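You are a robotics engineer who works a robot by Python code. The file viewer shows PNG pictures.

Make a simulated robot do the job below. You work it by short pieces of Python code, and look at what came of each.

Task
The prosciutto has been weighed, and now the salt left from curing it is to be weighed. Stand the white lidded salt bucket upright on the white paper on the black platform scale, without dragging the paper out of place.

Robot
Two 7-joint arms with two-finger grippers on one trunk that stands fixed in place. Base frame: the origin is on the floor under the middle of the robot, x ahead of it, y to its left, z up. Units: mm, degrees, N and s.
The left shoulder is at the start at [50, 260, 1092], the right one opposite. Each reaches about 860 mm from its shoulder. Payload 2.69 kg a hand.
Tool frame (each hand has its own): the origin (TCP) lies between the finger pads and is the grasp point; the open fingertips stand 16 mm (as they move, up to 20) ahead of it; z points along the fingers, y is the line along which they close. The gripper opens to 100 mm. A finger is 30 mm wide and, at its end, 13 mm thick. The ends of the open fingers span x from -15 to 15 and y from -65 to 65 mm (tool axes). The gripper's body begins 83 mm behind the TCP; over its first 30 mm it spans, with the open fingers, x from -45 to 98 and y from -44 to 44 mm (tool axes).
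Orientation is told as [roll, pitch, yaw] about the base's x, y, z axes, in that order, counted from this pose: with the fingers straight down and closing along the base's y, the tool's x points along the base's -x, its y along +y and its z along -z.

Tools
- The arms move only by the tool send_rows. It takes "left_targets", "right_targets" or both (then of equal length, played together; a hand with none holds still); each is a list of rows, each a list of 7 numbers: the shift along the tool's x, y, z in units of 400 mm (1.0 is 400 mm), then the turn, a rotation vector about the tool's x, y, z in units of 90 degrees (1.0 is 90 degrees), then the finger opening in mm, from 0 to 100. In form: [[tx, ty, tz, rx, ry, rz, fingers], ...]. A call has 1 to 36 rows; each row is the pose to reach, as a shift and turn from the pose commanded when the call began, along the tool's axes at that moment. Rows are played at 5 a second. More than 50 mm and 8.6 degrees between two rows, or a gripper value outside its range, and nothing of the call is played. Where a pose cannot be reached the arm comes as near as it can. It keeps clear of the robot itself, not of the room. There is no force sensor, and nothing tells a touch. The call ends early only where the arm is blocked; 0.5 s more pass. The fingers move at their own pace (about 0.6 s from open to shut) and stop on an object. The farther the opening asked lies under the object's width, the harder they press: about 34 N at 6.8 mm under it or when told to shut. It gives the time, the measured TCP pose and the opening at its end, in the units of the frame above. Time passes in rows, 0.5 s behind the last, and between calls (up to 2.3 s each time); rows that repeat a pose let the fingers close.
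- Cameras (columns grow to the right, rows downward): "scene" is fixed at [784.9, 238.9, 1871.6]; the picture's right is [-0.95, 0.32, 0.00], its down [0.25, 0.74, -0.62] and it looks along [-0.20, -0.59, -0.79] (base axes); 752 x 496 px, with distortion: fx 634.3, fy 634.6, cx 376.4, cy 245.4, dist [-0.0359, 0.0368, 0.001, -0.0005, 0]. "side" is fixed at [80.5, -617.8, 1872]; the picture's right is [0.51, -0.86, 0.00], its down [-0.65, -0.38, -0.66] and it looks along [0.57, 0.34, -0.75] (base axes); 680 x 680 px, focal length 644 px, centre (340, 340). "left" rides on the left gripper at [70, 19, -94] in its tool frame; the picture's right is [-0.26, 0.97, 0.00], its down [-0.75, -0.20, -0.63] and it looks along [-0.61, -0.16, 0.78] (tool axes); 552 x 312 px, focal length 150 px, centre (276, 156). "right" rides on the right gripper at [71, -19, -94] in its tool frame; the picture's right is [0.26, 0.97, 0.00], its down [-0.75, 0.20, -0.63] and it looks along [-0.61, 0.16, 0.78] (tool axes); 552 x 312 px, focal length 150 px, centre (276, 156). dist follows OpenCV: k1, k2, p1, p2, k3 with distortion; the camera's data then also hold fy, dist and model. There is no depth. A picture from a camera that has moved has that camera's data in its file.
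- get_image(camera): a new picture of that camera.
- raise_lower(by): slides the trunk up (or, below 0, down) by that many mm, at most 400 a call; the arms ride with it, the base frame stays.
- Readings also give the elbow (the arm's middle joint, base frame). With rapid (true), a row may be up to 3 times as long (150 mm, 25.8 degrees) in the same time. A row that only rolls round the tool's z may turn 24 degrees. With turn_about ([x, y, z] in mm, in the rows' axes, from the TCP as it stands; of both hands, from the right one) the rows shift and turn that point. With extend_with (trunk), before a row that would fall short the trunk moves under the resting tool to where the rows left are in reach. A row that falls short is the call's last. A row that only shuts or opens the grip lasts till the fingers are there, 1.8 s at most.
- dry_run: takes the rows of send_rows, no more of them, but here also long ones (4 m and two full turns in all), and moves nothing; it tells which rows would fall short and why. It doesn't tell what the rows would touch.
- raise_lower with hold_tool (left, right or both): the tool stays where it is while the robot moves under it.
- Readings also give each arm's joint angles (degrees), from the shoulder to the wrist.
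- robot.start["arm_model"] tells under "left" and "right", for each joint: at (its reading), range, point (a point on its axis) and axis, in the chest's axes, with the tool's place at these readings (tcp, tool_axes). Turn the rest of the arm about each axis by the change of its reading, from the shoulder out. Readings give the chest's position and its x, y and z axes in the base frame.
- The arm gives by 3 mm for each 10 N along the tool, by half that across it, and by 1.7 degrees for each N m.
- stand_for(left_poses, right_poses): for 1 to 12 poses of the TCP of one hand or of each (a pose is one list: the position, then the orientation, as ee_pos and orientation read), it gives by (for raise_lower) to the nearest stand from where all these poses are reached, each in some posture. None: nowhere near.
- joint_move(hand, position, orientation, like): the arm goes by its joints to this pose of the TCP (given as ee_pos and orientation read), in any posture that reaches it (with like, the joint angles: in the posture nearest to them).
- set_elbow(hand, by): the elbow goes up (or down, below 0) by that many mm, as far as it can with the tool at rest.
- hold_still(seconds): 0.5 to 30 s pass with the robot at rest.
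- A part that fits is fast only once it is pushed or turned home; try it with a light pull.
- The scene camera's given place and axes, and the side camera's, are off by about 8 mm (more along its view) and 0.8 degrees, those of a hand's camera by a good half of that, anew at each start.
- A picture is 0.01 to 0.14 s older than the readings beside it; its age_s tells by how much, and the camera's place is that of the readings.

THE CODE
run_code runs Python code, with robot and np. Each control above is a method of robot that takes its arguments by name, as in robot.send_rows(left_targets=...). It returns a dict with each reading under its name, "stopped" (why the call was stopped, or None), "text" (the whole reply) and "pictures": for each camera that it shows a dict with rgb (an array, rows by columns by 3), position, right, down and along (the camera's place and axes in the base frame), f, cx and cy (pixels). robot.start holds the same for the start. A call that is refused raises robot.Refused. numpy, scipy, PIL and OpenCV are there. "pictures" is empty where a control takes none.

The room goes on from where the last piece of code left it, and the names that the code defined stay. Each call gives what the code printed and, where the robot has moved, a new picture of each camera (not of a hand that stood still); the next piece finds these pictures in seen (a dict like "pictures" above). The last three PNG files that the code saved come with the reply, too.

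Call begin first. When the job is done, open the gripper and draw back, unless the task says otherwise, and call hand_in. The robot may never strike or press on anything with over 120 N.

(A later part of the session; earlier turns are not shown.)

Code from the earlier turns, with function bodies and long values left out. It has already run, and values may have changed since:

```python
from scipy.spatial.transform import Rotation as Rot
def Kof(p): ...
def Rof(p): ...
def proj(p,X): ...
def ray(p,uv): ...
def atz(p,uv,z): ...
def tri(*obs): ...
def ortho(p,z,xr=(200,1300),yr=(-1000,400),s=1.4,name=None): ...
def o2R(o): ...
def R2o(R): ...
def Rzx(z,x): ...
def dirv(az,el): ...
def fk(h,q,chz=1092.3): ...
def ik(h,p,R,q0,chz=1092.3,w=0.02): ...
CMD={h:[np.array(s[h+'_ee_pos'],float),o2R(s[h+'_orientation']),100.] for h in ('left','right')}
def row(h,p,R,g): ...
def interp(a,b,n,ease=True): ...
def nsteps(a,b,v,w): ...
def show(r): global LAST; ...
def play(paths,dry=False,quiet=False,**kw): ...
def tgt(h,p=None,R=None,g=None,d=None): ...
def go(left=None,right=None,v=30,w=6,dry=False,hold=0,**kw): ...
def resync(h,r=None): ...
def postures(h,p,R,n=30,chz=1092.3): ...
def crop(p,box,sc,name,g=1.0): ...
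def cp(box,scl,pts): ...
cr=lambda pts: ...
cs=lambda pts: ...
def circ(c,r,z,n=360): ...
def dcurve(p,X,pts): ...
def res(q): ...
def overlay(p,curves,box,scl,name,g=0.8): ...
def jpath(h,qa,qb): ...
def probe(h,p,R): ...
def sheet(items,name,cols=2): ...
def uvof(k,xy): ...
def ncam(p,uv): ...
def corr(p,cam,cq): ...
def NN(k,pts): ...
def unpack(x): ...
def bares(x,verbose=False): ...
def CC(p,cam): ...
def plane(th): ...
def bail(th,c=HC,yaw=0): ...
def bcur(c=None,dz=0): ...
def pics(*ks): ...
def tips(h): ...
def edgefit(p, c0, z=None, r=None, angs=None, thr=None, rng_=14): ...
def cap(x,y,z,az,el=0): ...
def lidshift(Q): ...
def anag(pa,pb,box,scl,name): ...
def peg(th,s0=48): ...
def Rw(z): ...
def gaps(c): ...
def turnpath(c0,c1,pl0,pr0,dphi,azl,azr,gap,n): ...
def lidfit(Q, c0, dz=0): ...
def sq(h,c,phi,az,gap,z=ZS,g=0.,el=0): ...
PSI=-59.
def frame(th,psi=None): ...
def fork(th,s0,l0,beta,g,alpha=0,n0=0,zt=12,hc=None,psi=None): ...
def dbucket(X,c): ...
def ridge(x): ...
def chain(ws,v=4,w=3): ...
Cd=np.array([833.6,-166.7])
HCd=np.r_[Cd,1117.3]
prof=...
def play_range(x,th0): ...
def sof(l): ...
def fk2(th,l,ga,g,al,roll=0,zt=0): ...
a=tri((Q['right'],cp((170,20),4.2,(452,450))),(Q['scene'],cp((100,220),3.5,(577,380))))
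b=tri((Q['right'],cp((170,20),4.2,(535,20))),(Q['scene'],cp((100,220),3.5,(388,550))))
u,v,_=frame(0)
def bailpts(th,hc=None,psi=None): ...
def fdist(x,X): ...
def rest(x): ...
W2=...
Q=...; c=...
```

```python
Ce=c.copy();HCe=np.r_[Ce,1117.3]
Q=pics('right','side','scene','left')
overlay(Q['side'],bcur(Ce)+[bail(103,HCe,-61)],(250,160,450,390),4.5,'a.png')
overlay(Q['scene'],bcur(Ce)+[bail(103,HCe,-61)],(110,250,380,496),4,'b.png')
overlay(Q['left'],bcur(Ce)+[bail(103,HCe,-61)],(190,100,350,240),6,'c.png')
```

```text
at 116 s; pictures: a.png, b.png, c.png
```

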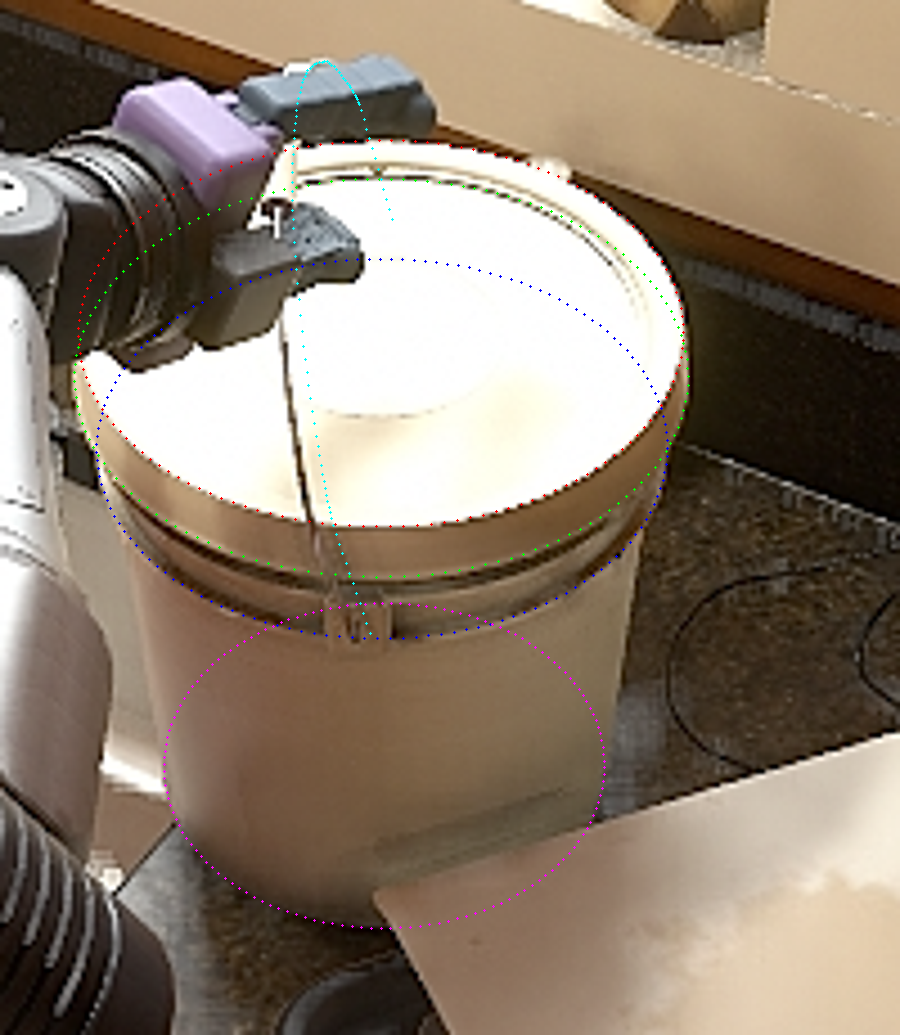

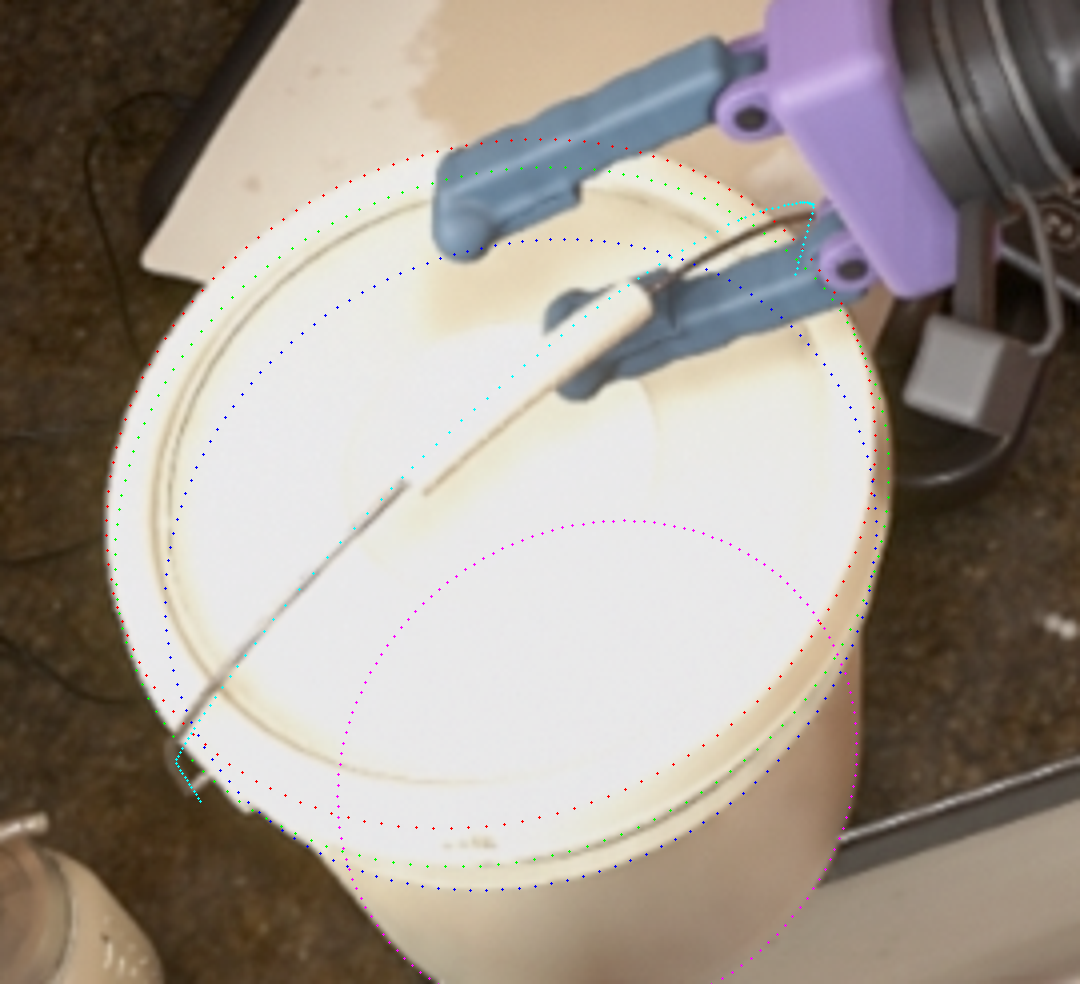

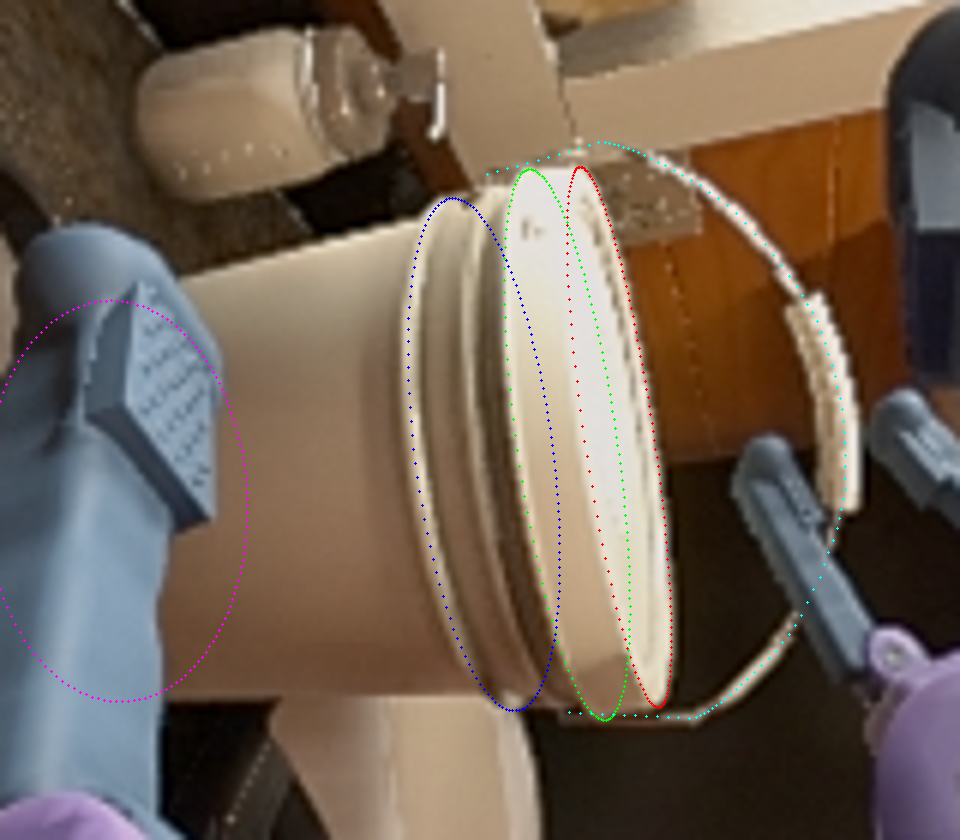

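```python
Cd=Ce.copy();HCd=HCe.copy();PSI=-63.5
overlay(Q['right'],[bail(105,HCd,PSI)],(170,40,390,260),4.2,'a.png')
x0=CMD['right'];print(rest(x0))
sdir,v,n=frame(105)
def slide(dl,ds,roll=0,g=42):
    return [x0[0]-v*dl+sdir*ds,x0[1]@Rot.from_euler('z',roll,degrees=True).as_matrix(),float(g)]
d=x0[0]-HCd;print('tcp in bail frame',d@sdir,d@v,d@n)
for dl,ds,ro in ((6,1.5,1),(12,2.5,2),(18,3.5,4),(24,4.5,6),(30,5,8),(36,5,10),(40,5,10)):
    x=slide(dl,ds,ro);th=rest(x)[0];X,rad,pr=bailpts(th);Y=(X-x[0])@x[1];i=np.argmin(np.abs(pr[:,1]));j=np.argmin(np.abs(Y[:,0])+100*(rad<5))
    print(dl,rest(x),'apex',Y[i].round(),'at x=0',Y[j].round(),'l',pr[j,1].round())
```

```text
(102.25, 'l=61', [-11.0, -24.0, -26.0], 'gripend', [8.0, -12.0, -11.0], 1.1, 'upper clear', 21.2)
tcp in bail frame 133.48952301804204 31.3290488138584 -23.676669278911564
6 (101.75, 'l=37', [3.0, -13.0, -15.0], 'gripend', [3.0, -13.0, -15.0], -0.3, 'upper clear', 21.2) apex [27. -4. 12.] at x=0 [  3. -13. -15.] l 37.0
12 (102.0, 'l=32', [2.0, -14.0, -16.0], 'gripend', [-1.0, -15.0, -19.0], 0.3, 'upper clear', 22.3) apex [23. -7.  8.] at x=0 [ -0. -15. -18.] l 36.0
18 (102.0, 'l=25', [2.0, -13.0, -15.0], 'gripend', [-6.0, -17.0, -23.0], 1.2, 'upper clear', 23.2) apex [19. -9.  3.] at x=0 [  0. -14. -18.] l 28.0
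24 (102.0, 'l=19', [2.0, -13.0, -16.0], 'gripend', [-11.0, -18.0, -28.0], 0.1, 'upper clear', 24.1) apex [ 14. -11.  -1.] at x=0 [ -0. -14. -18.] l 22.0
30 (102.0, 'l=12', [2.0, -13.0, -14.0], 'gripend', [-15.0, -18.0, -32.0], 1.3, 'upper clear', 25.0) apex [ 10. -12.  -5.] at x=0 [ -0. -14. -18.] l 17.0
36 (102.25, 'l=4', [3.0, -13.0, -14.0], 'gripend', [-19.0, -18.0, -37.0], 4.0, 'upper clear', 25.9) apex [  6. -13. -10.] at x=0 [ -0. -14. -18.] l 11.0
40 (102.25, 'l=1', [3.0, -13.0, -15.0], 'gripend', [-22.0, -18.0, -40.0], 5.9, 'upper clear', 26.1) apex [  4. -13. -13.] at x=0 [  0. -14. -18.] l 6.0
at 116 s; pictures: a.png
```

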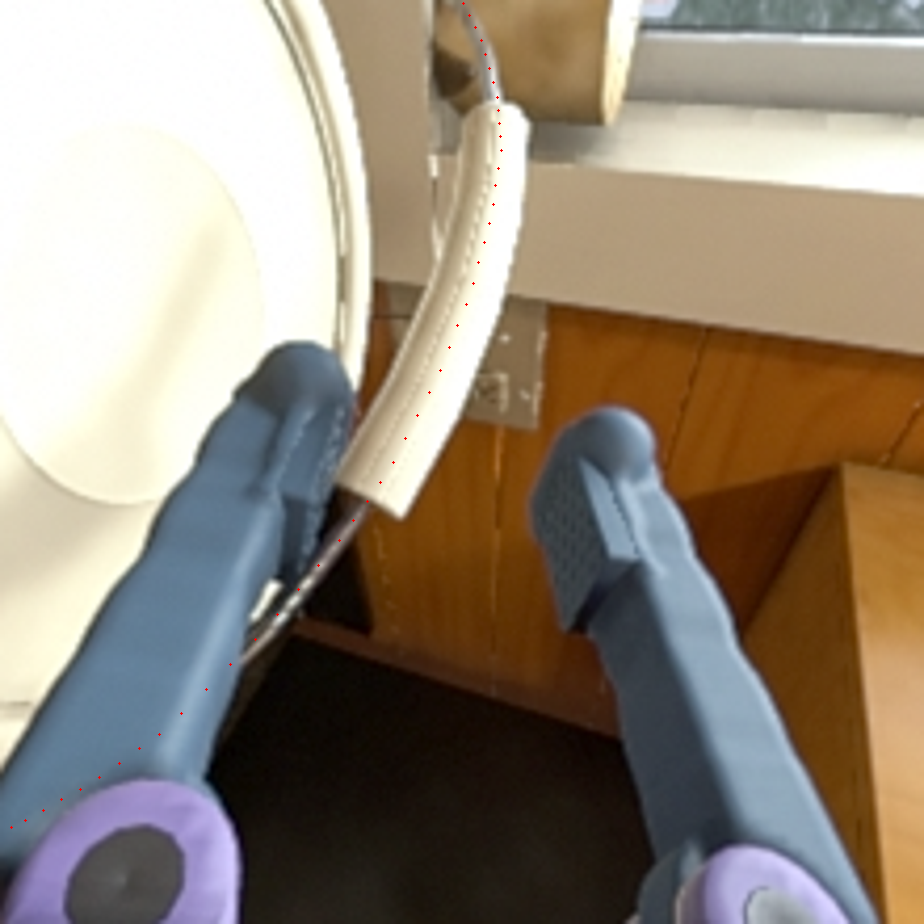

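```python
r=play({'right':chain([slide(*a) for a in ((6,0.5,1),(12,1.5,2),(18,2.5,4),(24,3,6),(30,3.5,8),(36,3.5,11))],v=3,w=3)})
Q=pics('right','side','scene','left');c=lidfit(Q,Cd)
overlay(Q['right'],[bail(105,np.r_[c,1117.3],PSI)],(170,40,390,260),4.2,'a.png')
overlay(Q['scene'],[bail(105,np.r_[c,1117.3],PSI)],(110,250,380,496),4,'b.png')
```

```text
t 120.3 stopped None chest [0.2, 0.6, 1256.7]
  left [719.8, 107.5, 1190.1] err [-0.2 -2.5  0.1] [ 0.3 -0.3 -0.1] open 99.6 q [99.8, 32.0, -112.5, 90.2, -6.8, -36.6, 22.1] elb [338.9, 420.4, 1296.1]
  right [821.5, -152.3, 1255.8] err [-0.8  0.4  0.1] [-0.2  0.3  0.2] open 42.2 q [110.5, 9.9, -121.1, 53.1, -125.7, 42.2, 14.1] elb [360.4, -300.1, 1361.1]
lid [ 823.6 -164.4] [  0.8  -0.1   0.4   2.5  -1.3  12.1  12.1  12.8   7.9   0.9   0.7   1.
  -0.1  -0.6 -13.5  12.5  12.6  -9.1  -0.2   0.5   0.1  -0.3   0.4]
at 120 s; pictures: scene, right, side, a.png, b.png
```

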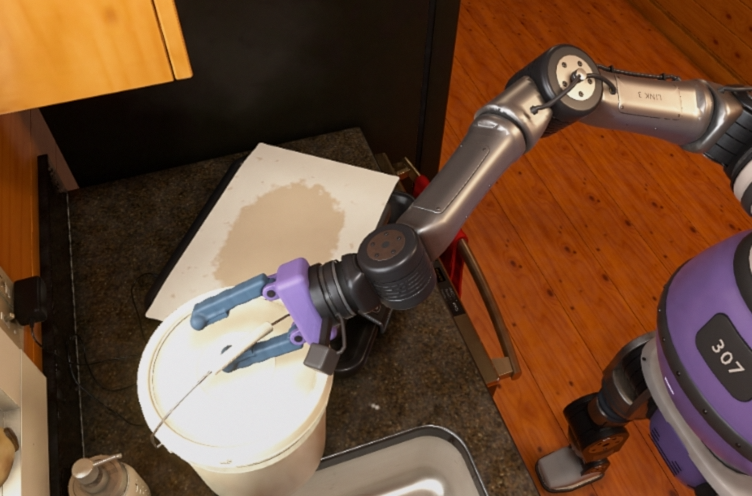

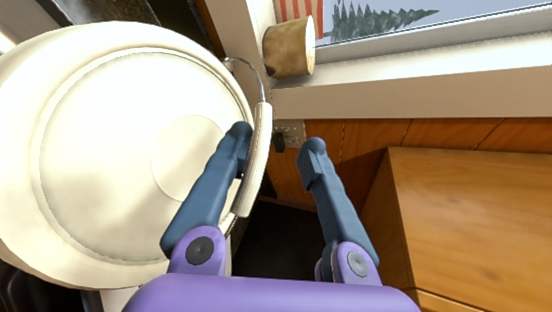

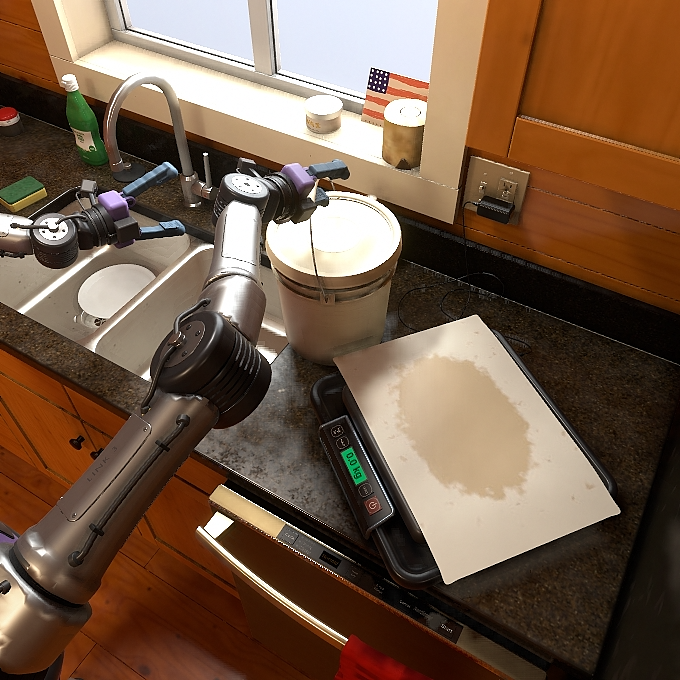

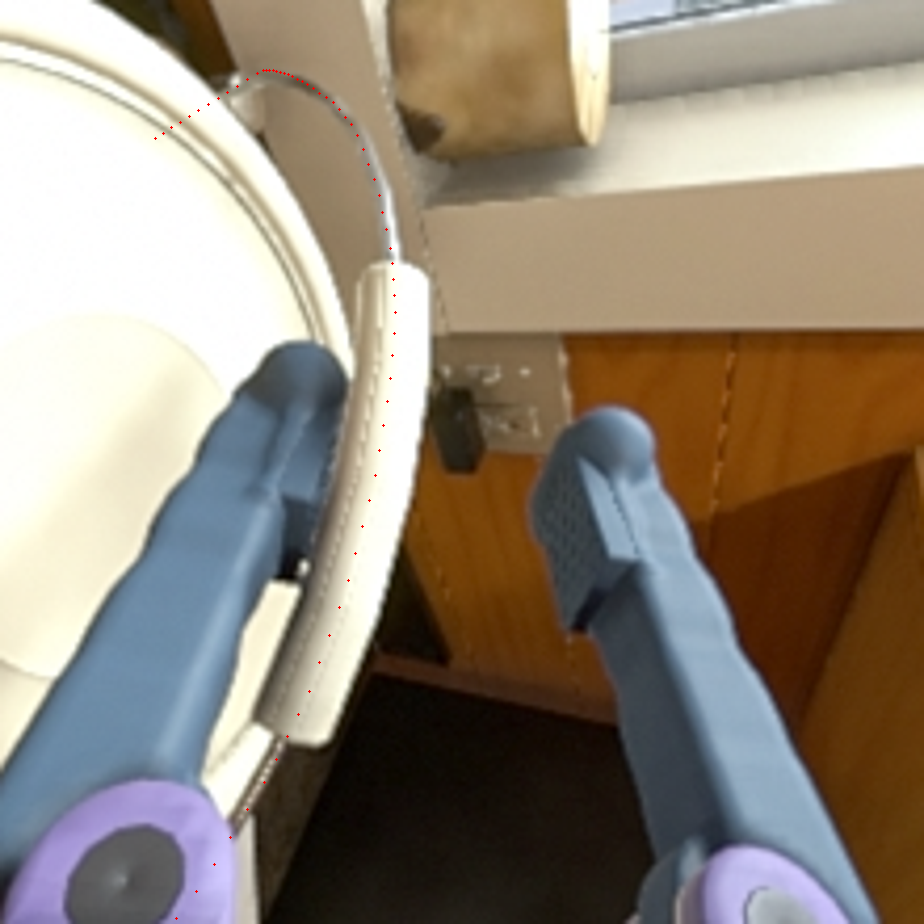

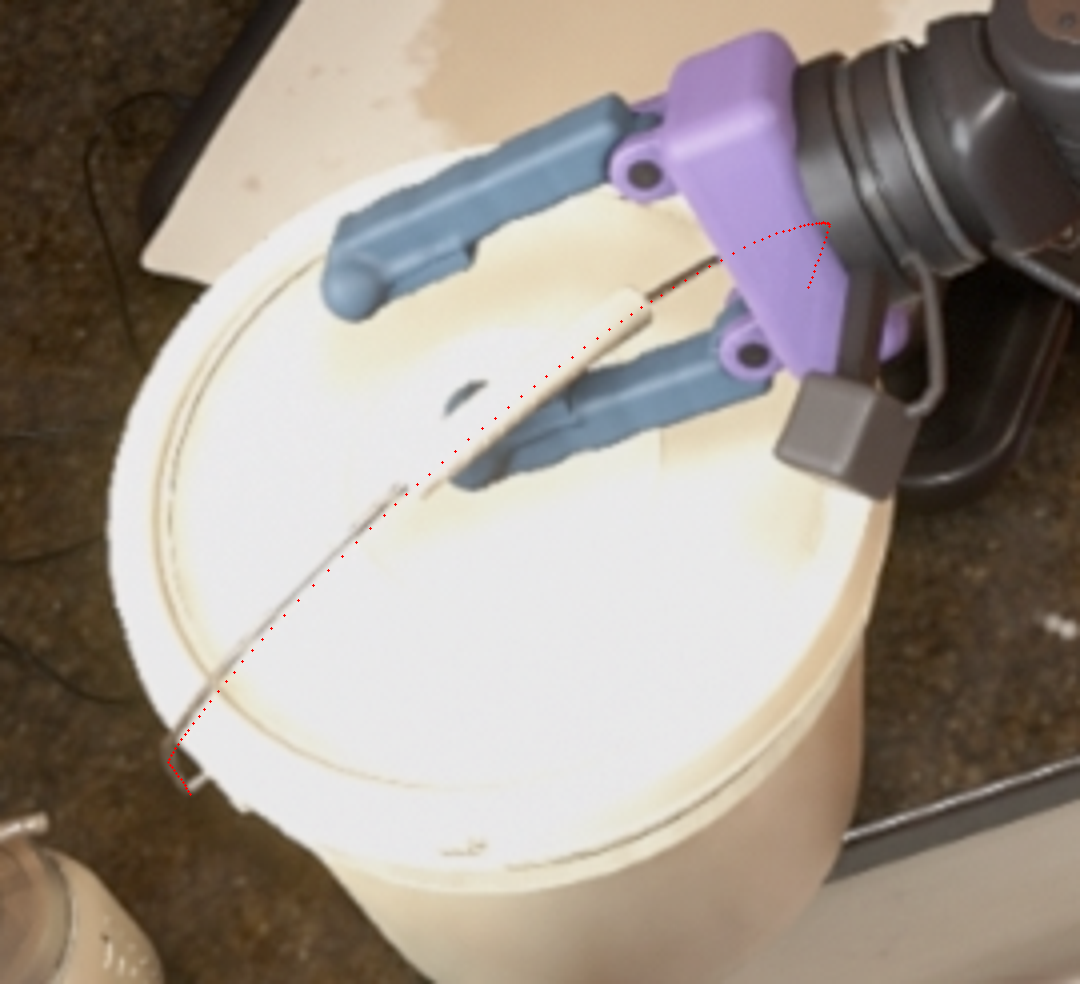

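```python
Cd=np.array([823.6,-165.3]);HCd=np.r_[Cd,1117.3]
def gripin(th,x=None):
    x=CMD['right'] if x is None else x
    X,rad,pr=bailpts(th);Y=(X-x[0])@x[1]
    for l in (30,20,10,0,-10,-20):
        i=np.argmin(np.abs(pr[:,1]-l));print('  l',l,Y[i].round(1))
gripin(104.7)
x1=CMD['right']
def toolmove(x,d,g=None): return [x[0]+x[1]@np.array(d,float),x[1],x[2] if g is None else float(g)]
r=play({'right':chain([toolmove(x1,[0,-2.5,-2]),toolmove(x1,[1,-4,-7]),toolmove(x1,[2,-4.5,-13])],v=2)})
Q=pics('right','side','scene','left');c=lidfit(Q,Cd)
gripin(104.7)
overlay(Q['right'],[bail(104.7,HCd,PSI)],(170,40,390,260),4.2,'a.png')
overlay(Q['scene'],[bail(104.7,HCd,PSI)],(110,250,380,496),4,'b.png')
```

```text
l 30 [ -9.3 -19.6 -35.6]
  l 20 [ -1.9 -18.1 -28.3]
  l 10 [  4.1 -17.2 -21.6]
  l 0 [ 11.  -16.5 -13.7]
  l -10 [ 17.1 -16.6  -5.2]
  l -20 [ 22.2 -16.9   2.2]
t 122.4 stopped None chest [0.2, 0.6, 1256.7]
  left [719.8, 107.5, 1190.1] err [-0.2 -2.5  0.1] [ 0.3 -0.3 -0.1] open 99.6 q [99.8, 32.0, -112.5, 90.2, -6.8, -36.6, 22.1] elb [338.9, 420.4, 1296.1]
  right [808.5, -146.2, 1256.9] err [-1.   1.2 -0.3] [-0.1  0.1  0.2] open 42.6 q [112.0, 11.2, -121.1, 58.0, -127.7, 44.3, 17.2] elb [358.3, -308.5, 1368.2]
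lid [ 823.  -164.3] [ 0.2  0.9  1.9  2.1 -1.5  0.   6.8 12.8 -2.   0.9  0.9  1.5 -0.  -0.8
  4.5  7.8 10.1 -0.8 -0.2  0.3 -0.1 -0.1  0.1]
  l 30 [-11.3 -15.1 -22.6]
  l 20 [ -3.9 -13.6 -15.3]
  l 10 [  2.1 -12.7  -8.6]
  l 0 [  9.  -12.   -0.7]
  l -10 [ 15.1 -12.1   7.8]
  l -20 [ 20.2 -12.4  15.2]
at 122 s; pictures: scene, right, side, a.png, b.png
```

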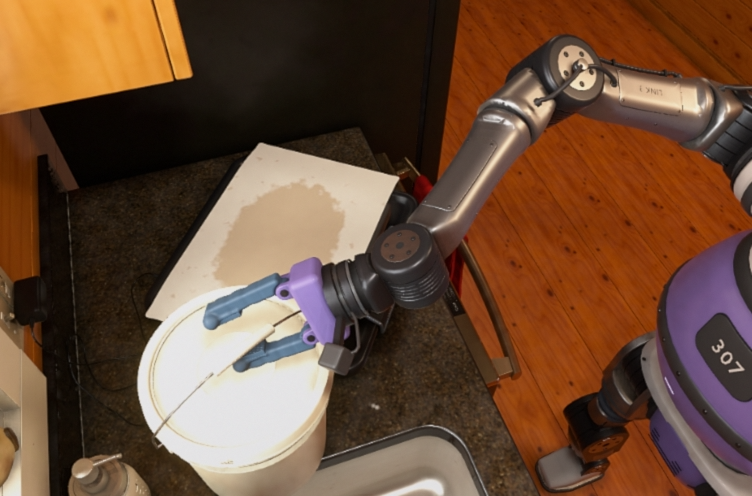

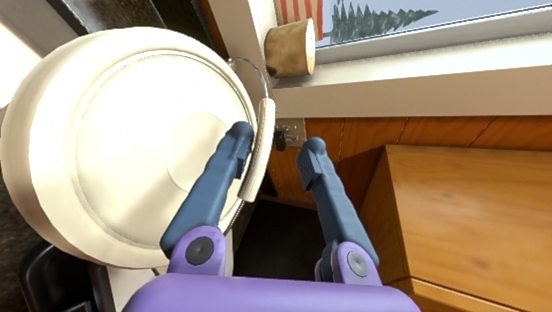

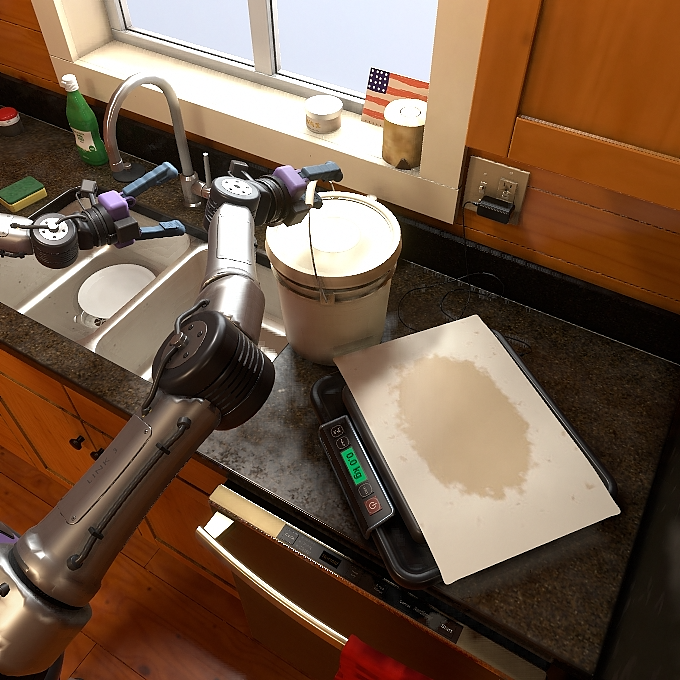

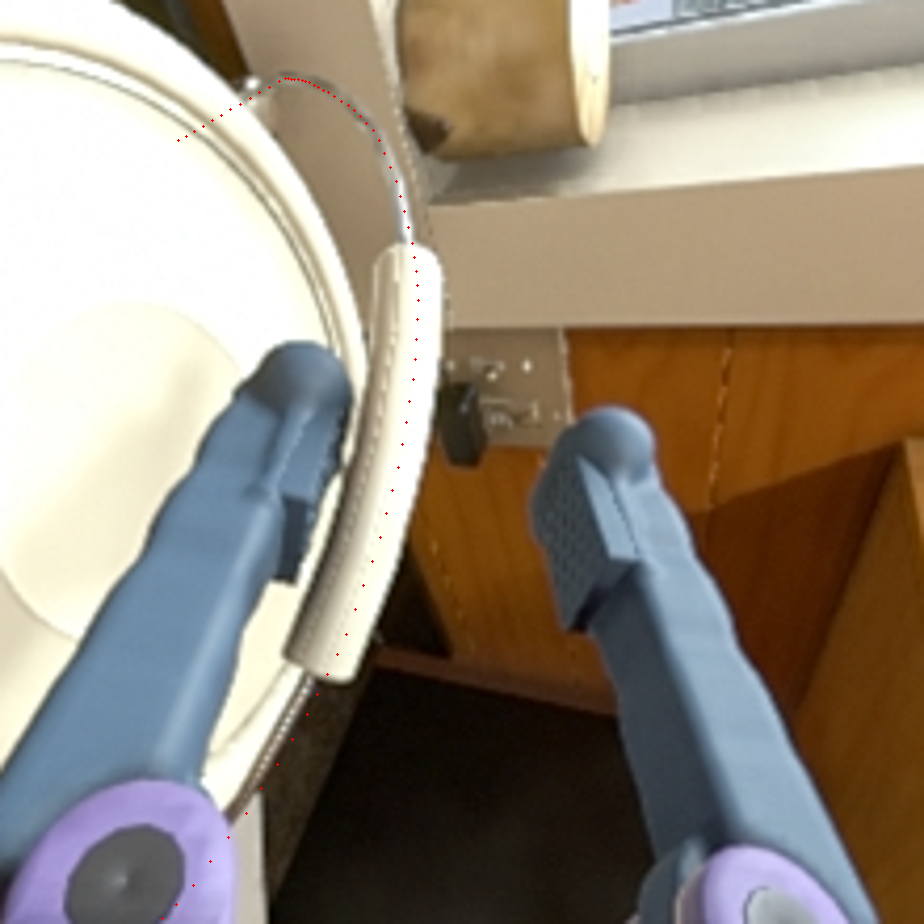

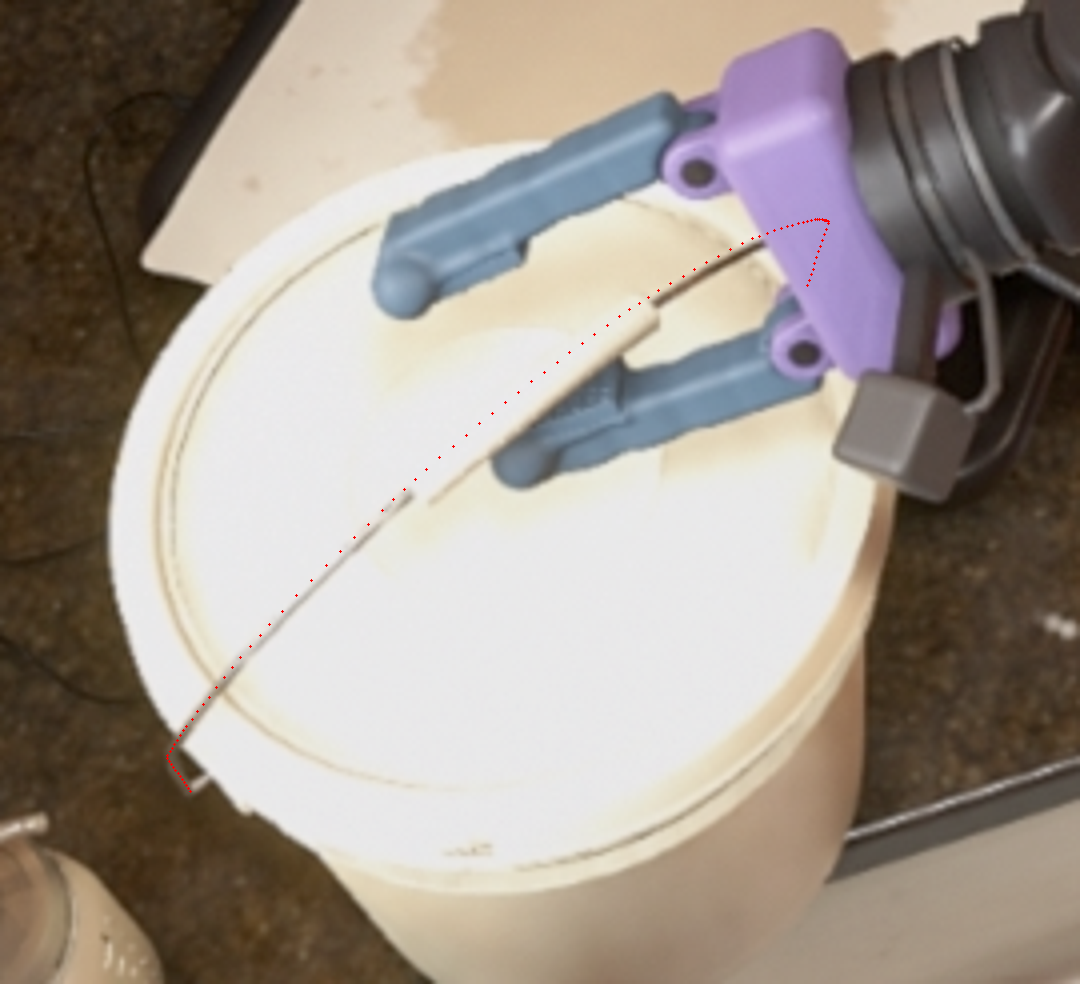

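```python
Cd=np.array([823.3,-165.0]);HCd=np.r_[Cd,1117.3];TH=105.7
def gp(g,al=58,ga=50,th=None,off=None):
    x=fork(TH if th is None else th,137.5,0,ga,g,al,zt=-1);return toolmove(x,[0,max(g/2-7,0) if off is None else off,0])
a=gp(42);print(np.linalg.norm(a[0]-CMD['right'][0]),np.degrees(Rot.from_matrix(a[1].T@CMD['right'][1]).magnitude()));gripin(TH,a)
r=play({'right':chain([a],v=2,w=2.5)},quiet=True)
r=play({'right':[gp(g) for g in (38,34,30,26,22)]})
Q=pics('right','side','scene','left');c=lidfit(Q,Cd)
overlay(Q['right'],[bail(TH,HCd,PSI)],(170,40,390,260),4.2,'a.png')
overlay(Q['scene'],[bail(TH,HCd,PSI)],(110,250,380,496),4,'b.png')
```

```text
13.155952746487142 19.617248351397883
  l 30 [-23.8 -16.3 -19. ]
  l 20 [-15.2 -14.8 -13.1]
  l 10 [ -8.1 -14.1  -7.7]
  l 0 [  0.1 -13.6  -1.2]
  l -10 [  8.  -14.1   5.8]
  l -20 [ 14.5 -14.8  11.8]
t 126.0 stopped None chest [0.2, 0.5, 1256.7]
  left [719.8, 107.4, 1190.2] err [-0.2 -2.6  0.2] [ 0.3 -0.3 -0.1] open 99.6 q [99.8, 32.0, -112.4, 90.2, -6.8, -36.6, 22.0] elb [339.6, 419.2, 1294.9]
  right [808.3, -131.7, 1253.6] err [0.2 1.4 0.3] [ 0.  -0.2  0.1] open 21.5 q [109.2, -0.7, -127.1, 48.7, -133.1, 59.1, 17.8] elb [364.9, -241.1, 1353.6]
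lid [ 819.5 -148.8] [  0.6   1.6  -8.5   3.    0.1   1.8  14.6   1.7  26.7   2.    0.7   1.7
  -0.   -0.9   0.2   0.2   0.3   0.4 -23.7  -0.6  -0.1   0.4   1.2]
at 126 s; pictures: scene, right, side, a.png, b.png
```

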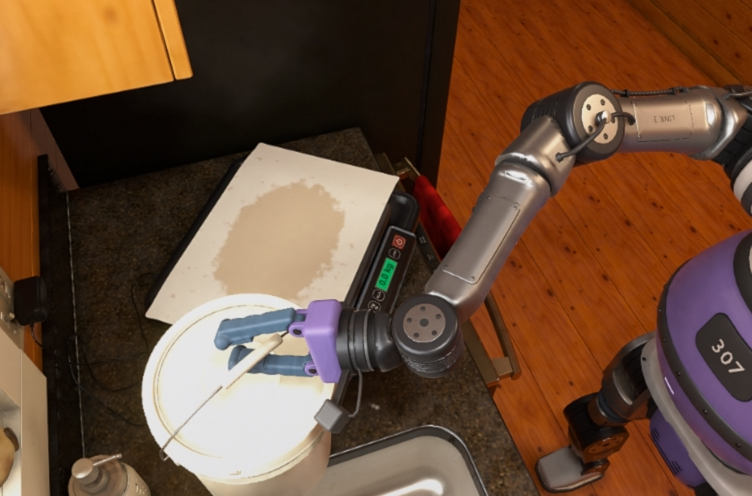

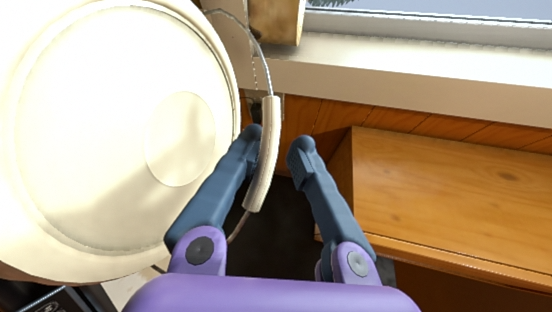

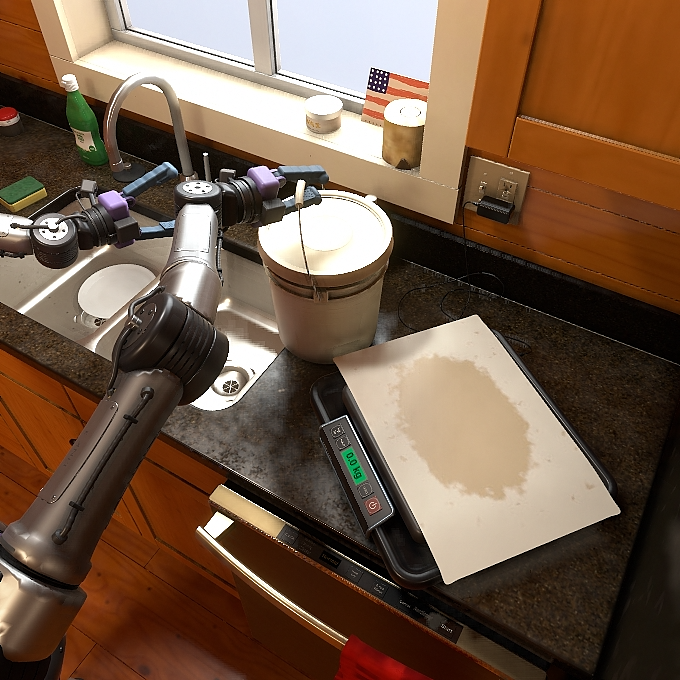

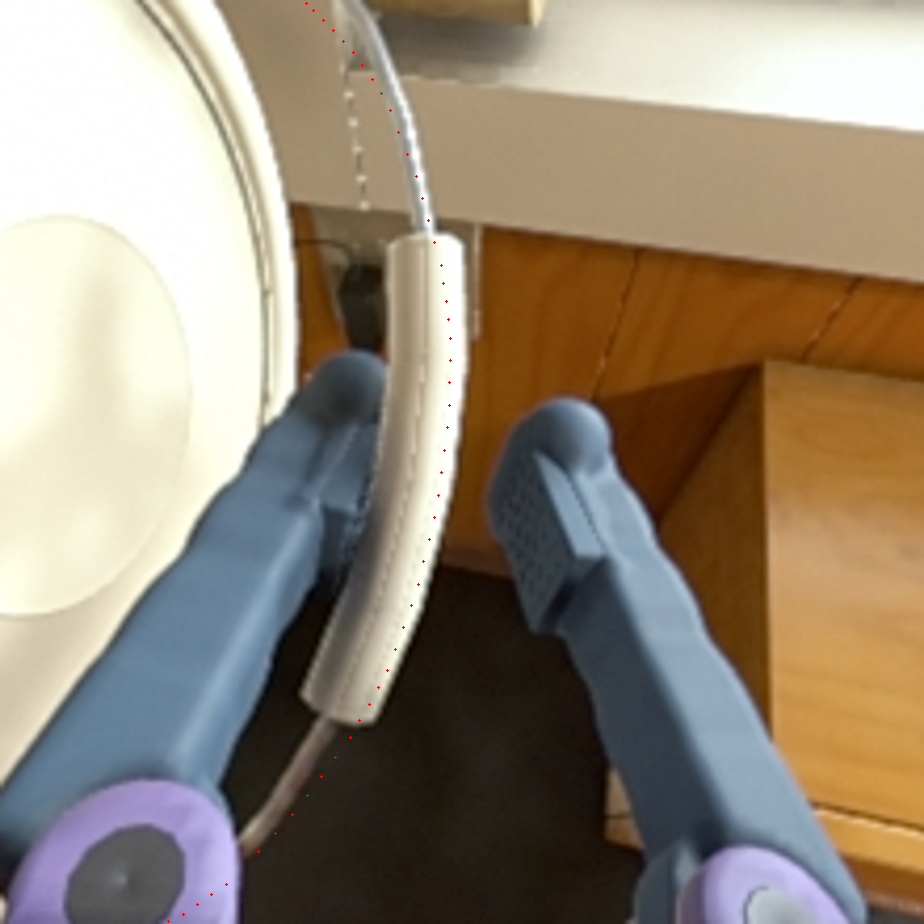

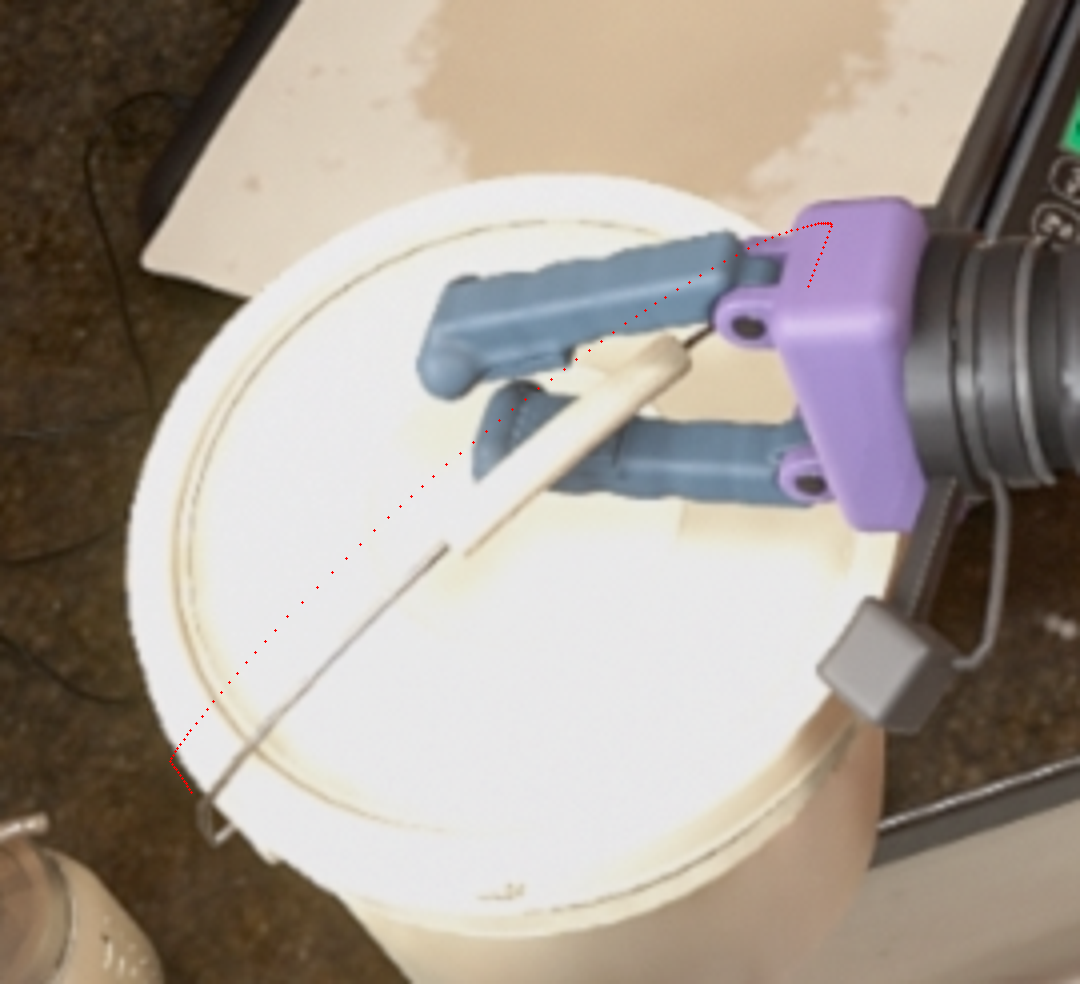

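```python
Cf=lidfit(Q,c);HCf=np.r_[Cf,1117.3]
overlay(Q['side'],bcur(Cf)+[bail(103,HCf,-63)],(240,160,440,390),4.5,'a.png')
overlay(Q['left'],bcur(Cf)+[bail(103,HCf,-63)],(170,90,350,250),5.5,'c.png')
overlay(Q['right'],bcur(Cf)+[bail(103,HCf,-63)],(0,0,390,312),2.8,'b.png')
a=tri((Q['right'],cp((170,40),4.2,(335,715))),(Q['scene'],cp((110,250),4,(680,352))))
b=tri((Q['right'],cp((170,40),4.2,(424,238))),(Q['scene'],cp((110,250),4,(452,543))))
u,v,_=frame(0)
for P in (a,b):
    print(P);d=P[0]-HCf;print('u,v,z',round(d@u,1),round(d@v,1),round(d[2],1),'theta',np.degrees(np.arctan2(d[2],d@u)).round(1),'s',np.hypot(d[2],d@u).round(1),'tool',((P[0]-CMD['right'][0])@CMD['right'][1]).round(1))
```

```text
lid [ 819.5 -149.3] [  0.7 -13.2   0.9   0.6   0.7  12.6  -3.4   0.3 -10.7   0.8   0.9   1.3
  -1.4  -1.1  13.3   0.1   0.2   0.2   0.4   0.1  -0.3  -0.4  -0.1]
(array([ 765.2, -136.6, 1241.2]), [0.4, 0.4])
u,v,z -35.6 42.9 123.9 theta 106.0 s 128.9 tool [-22.9 -16.1 -34.8]
(array([ 837.4,  -96.9, 1242.4]), [2.0, 2.0])
u,v,z -38.9 -39.4 125.1 theta 107.3 s 131.0 tool [ 42.4 -15.9  15.4]
at 126 s; pictures: a.png, c.png, b.png
```

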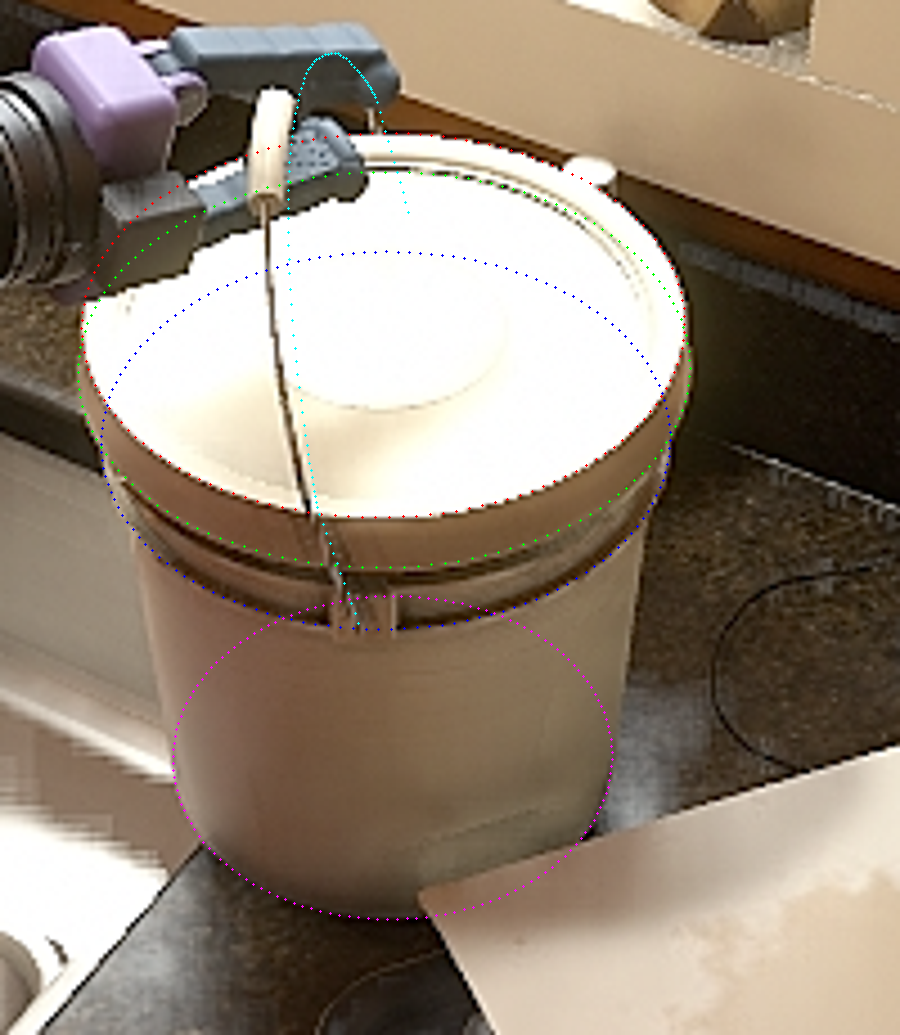

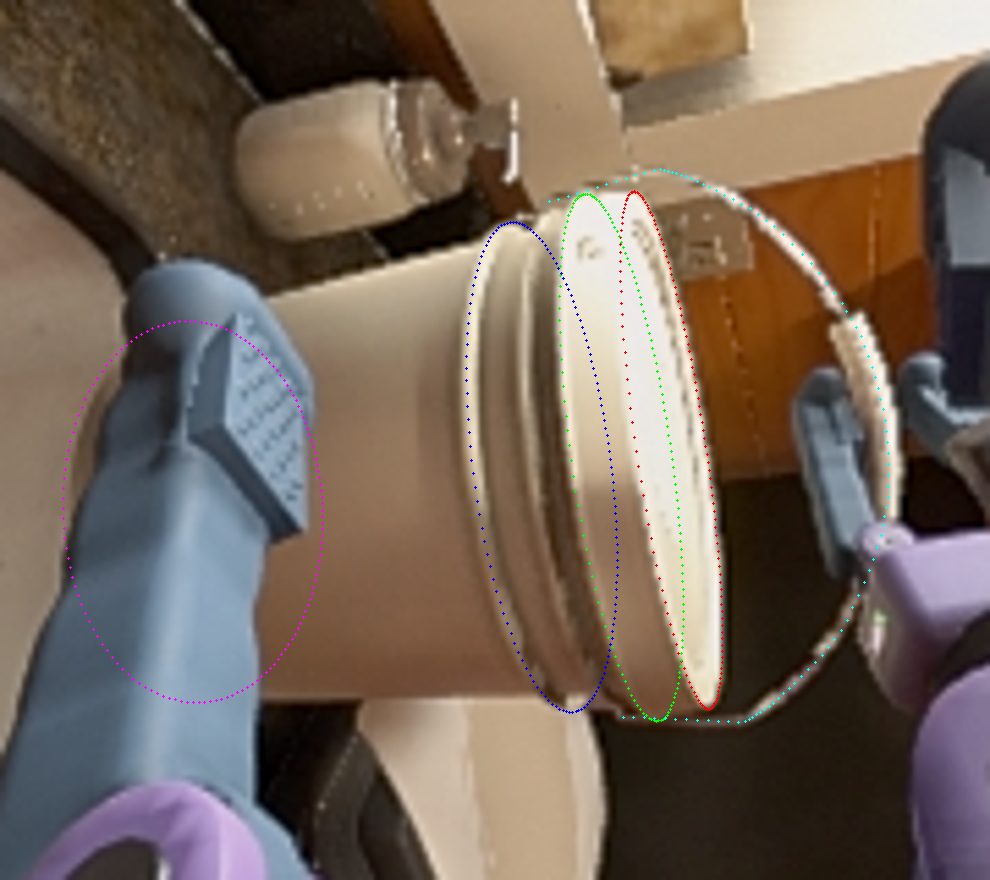

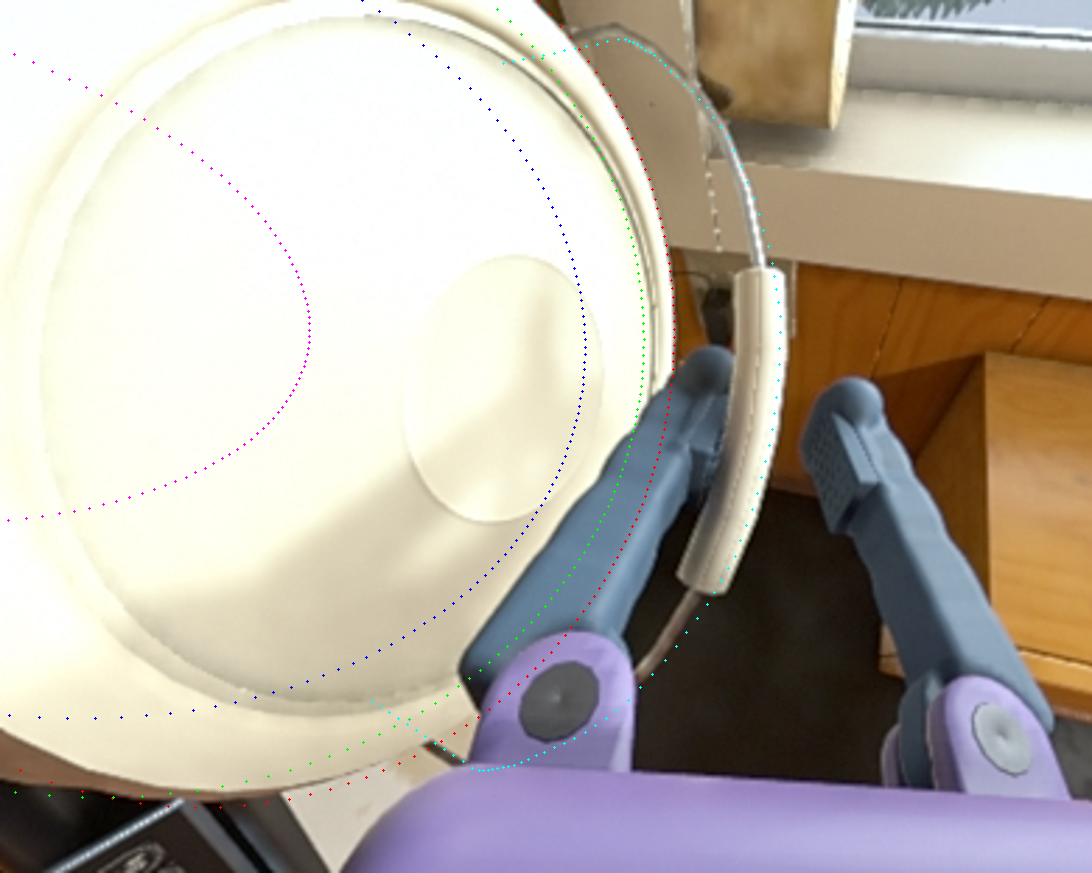

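```python
Cd=Cf.copy();HCd=HCf.copy()
u,v,_=frame(0);x2=CMD['right']
pth=[[x2[0]+u*4,x2[1],22.],[x2[0]+u*8,x2[1],18.],[x2[0]+u*12,x2[1],18.],[x2[0]+u*15,x2[1],14.],[x2[0]+u*16,x2[1],14.],[x2[0]+u*16,x2[1],0.],[x2[0]+u*16,x2[1],0.]]
r=play({'right':pth})
Q=pics('right','side','scene','left');c=lidfit(Q,Cd)
overlay(Q['right'],[bail(100,np.r_[c,1117.3],PSI)],(170,40,390,260),4.2,'a.png')
overlay(Q['side'],bcur(c)+[bail(100,np.r_[c,1117.3],PSI)],(240,140,440,390),4,'b.png')
overlay(Q['scene'],[bail(100,np.r_[c,1117.3],PSI)],(110,250,380,496),4,'c.png')
```

```text
t 127.5 stopped None chest [0.5, 0.5, 1256.7]
  left [720.1, 107.4, 1189.9] err [ 0.1 -2.6 -0.1] [ 0.2 -0.2 -0.1] open 99.6 q [99.8, 32.0, -112.4, 90.2, -6.8, -36.6, 22.0] elb [339.6, 419.2, 1294.9]
  right [815.1, -146.5, 1252.1] err [-0.1  0.9 -1.2] [-0.1 -0.2  0.1] open 0.0 q [108.7, 0.5, -127.4, 47.7, -133.5, 57.3, 17.1] elb [364.9, -248.6, 1349.3]
lid [ 818.9 -141.2] [ -0.    3.9  -7.5  14.3   9.6  14.3  -3.   18.7  15.4 -10.   -2.8   2.7
   7.7 -13.7   6.9   8.7  -0.1   2.   -1.8 -18.4 -16.   -3.9   1. ]
at 128 s; pictures: scene, right, side, a.png, b.png, c.png
```

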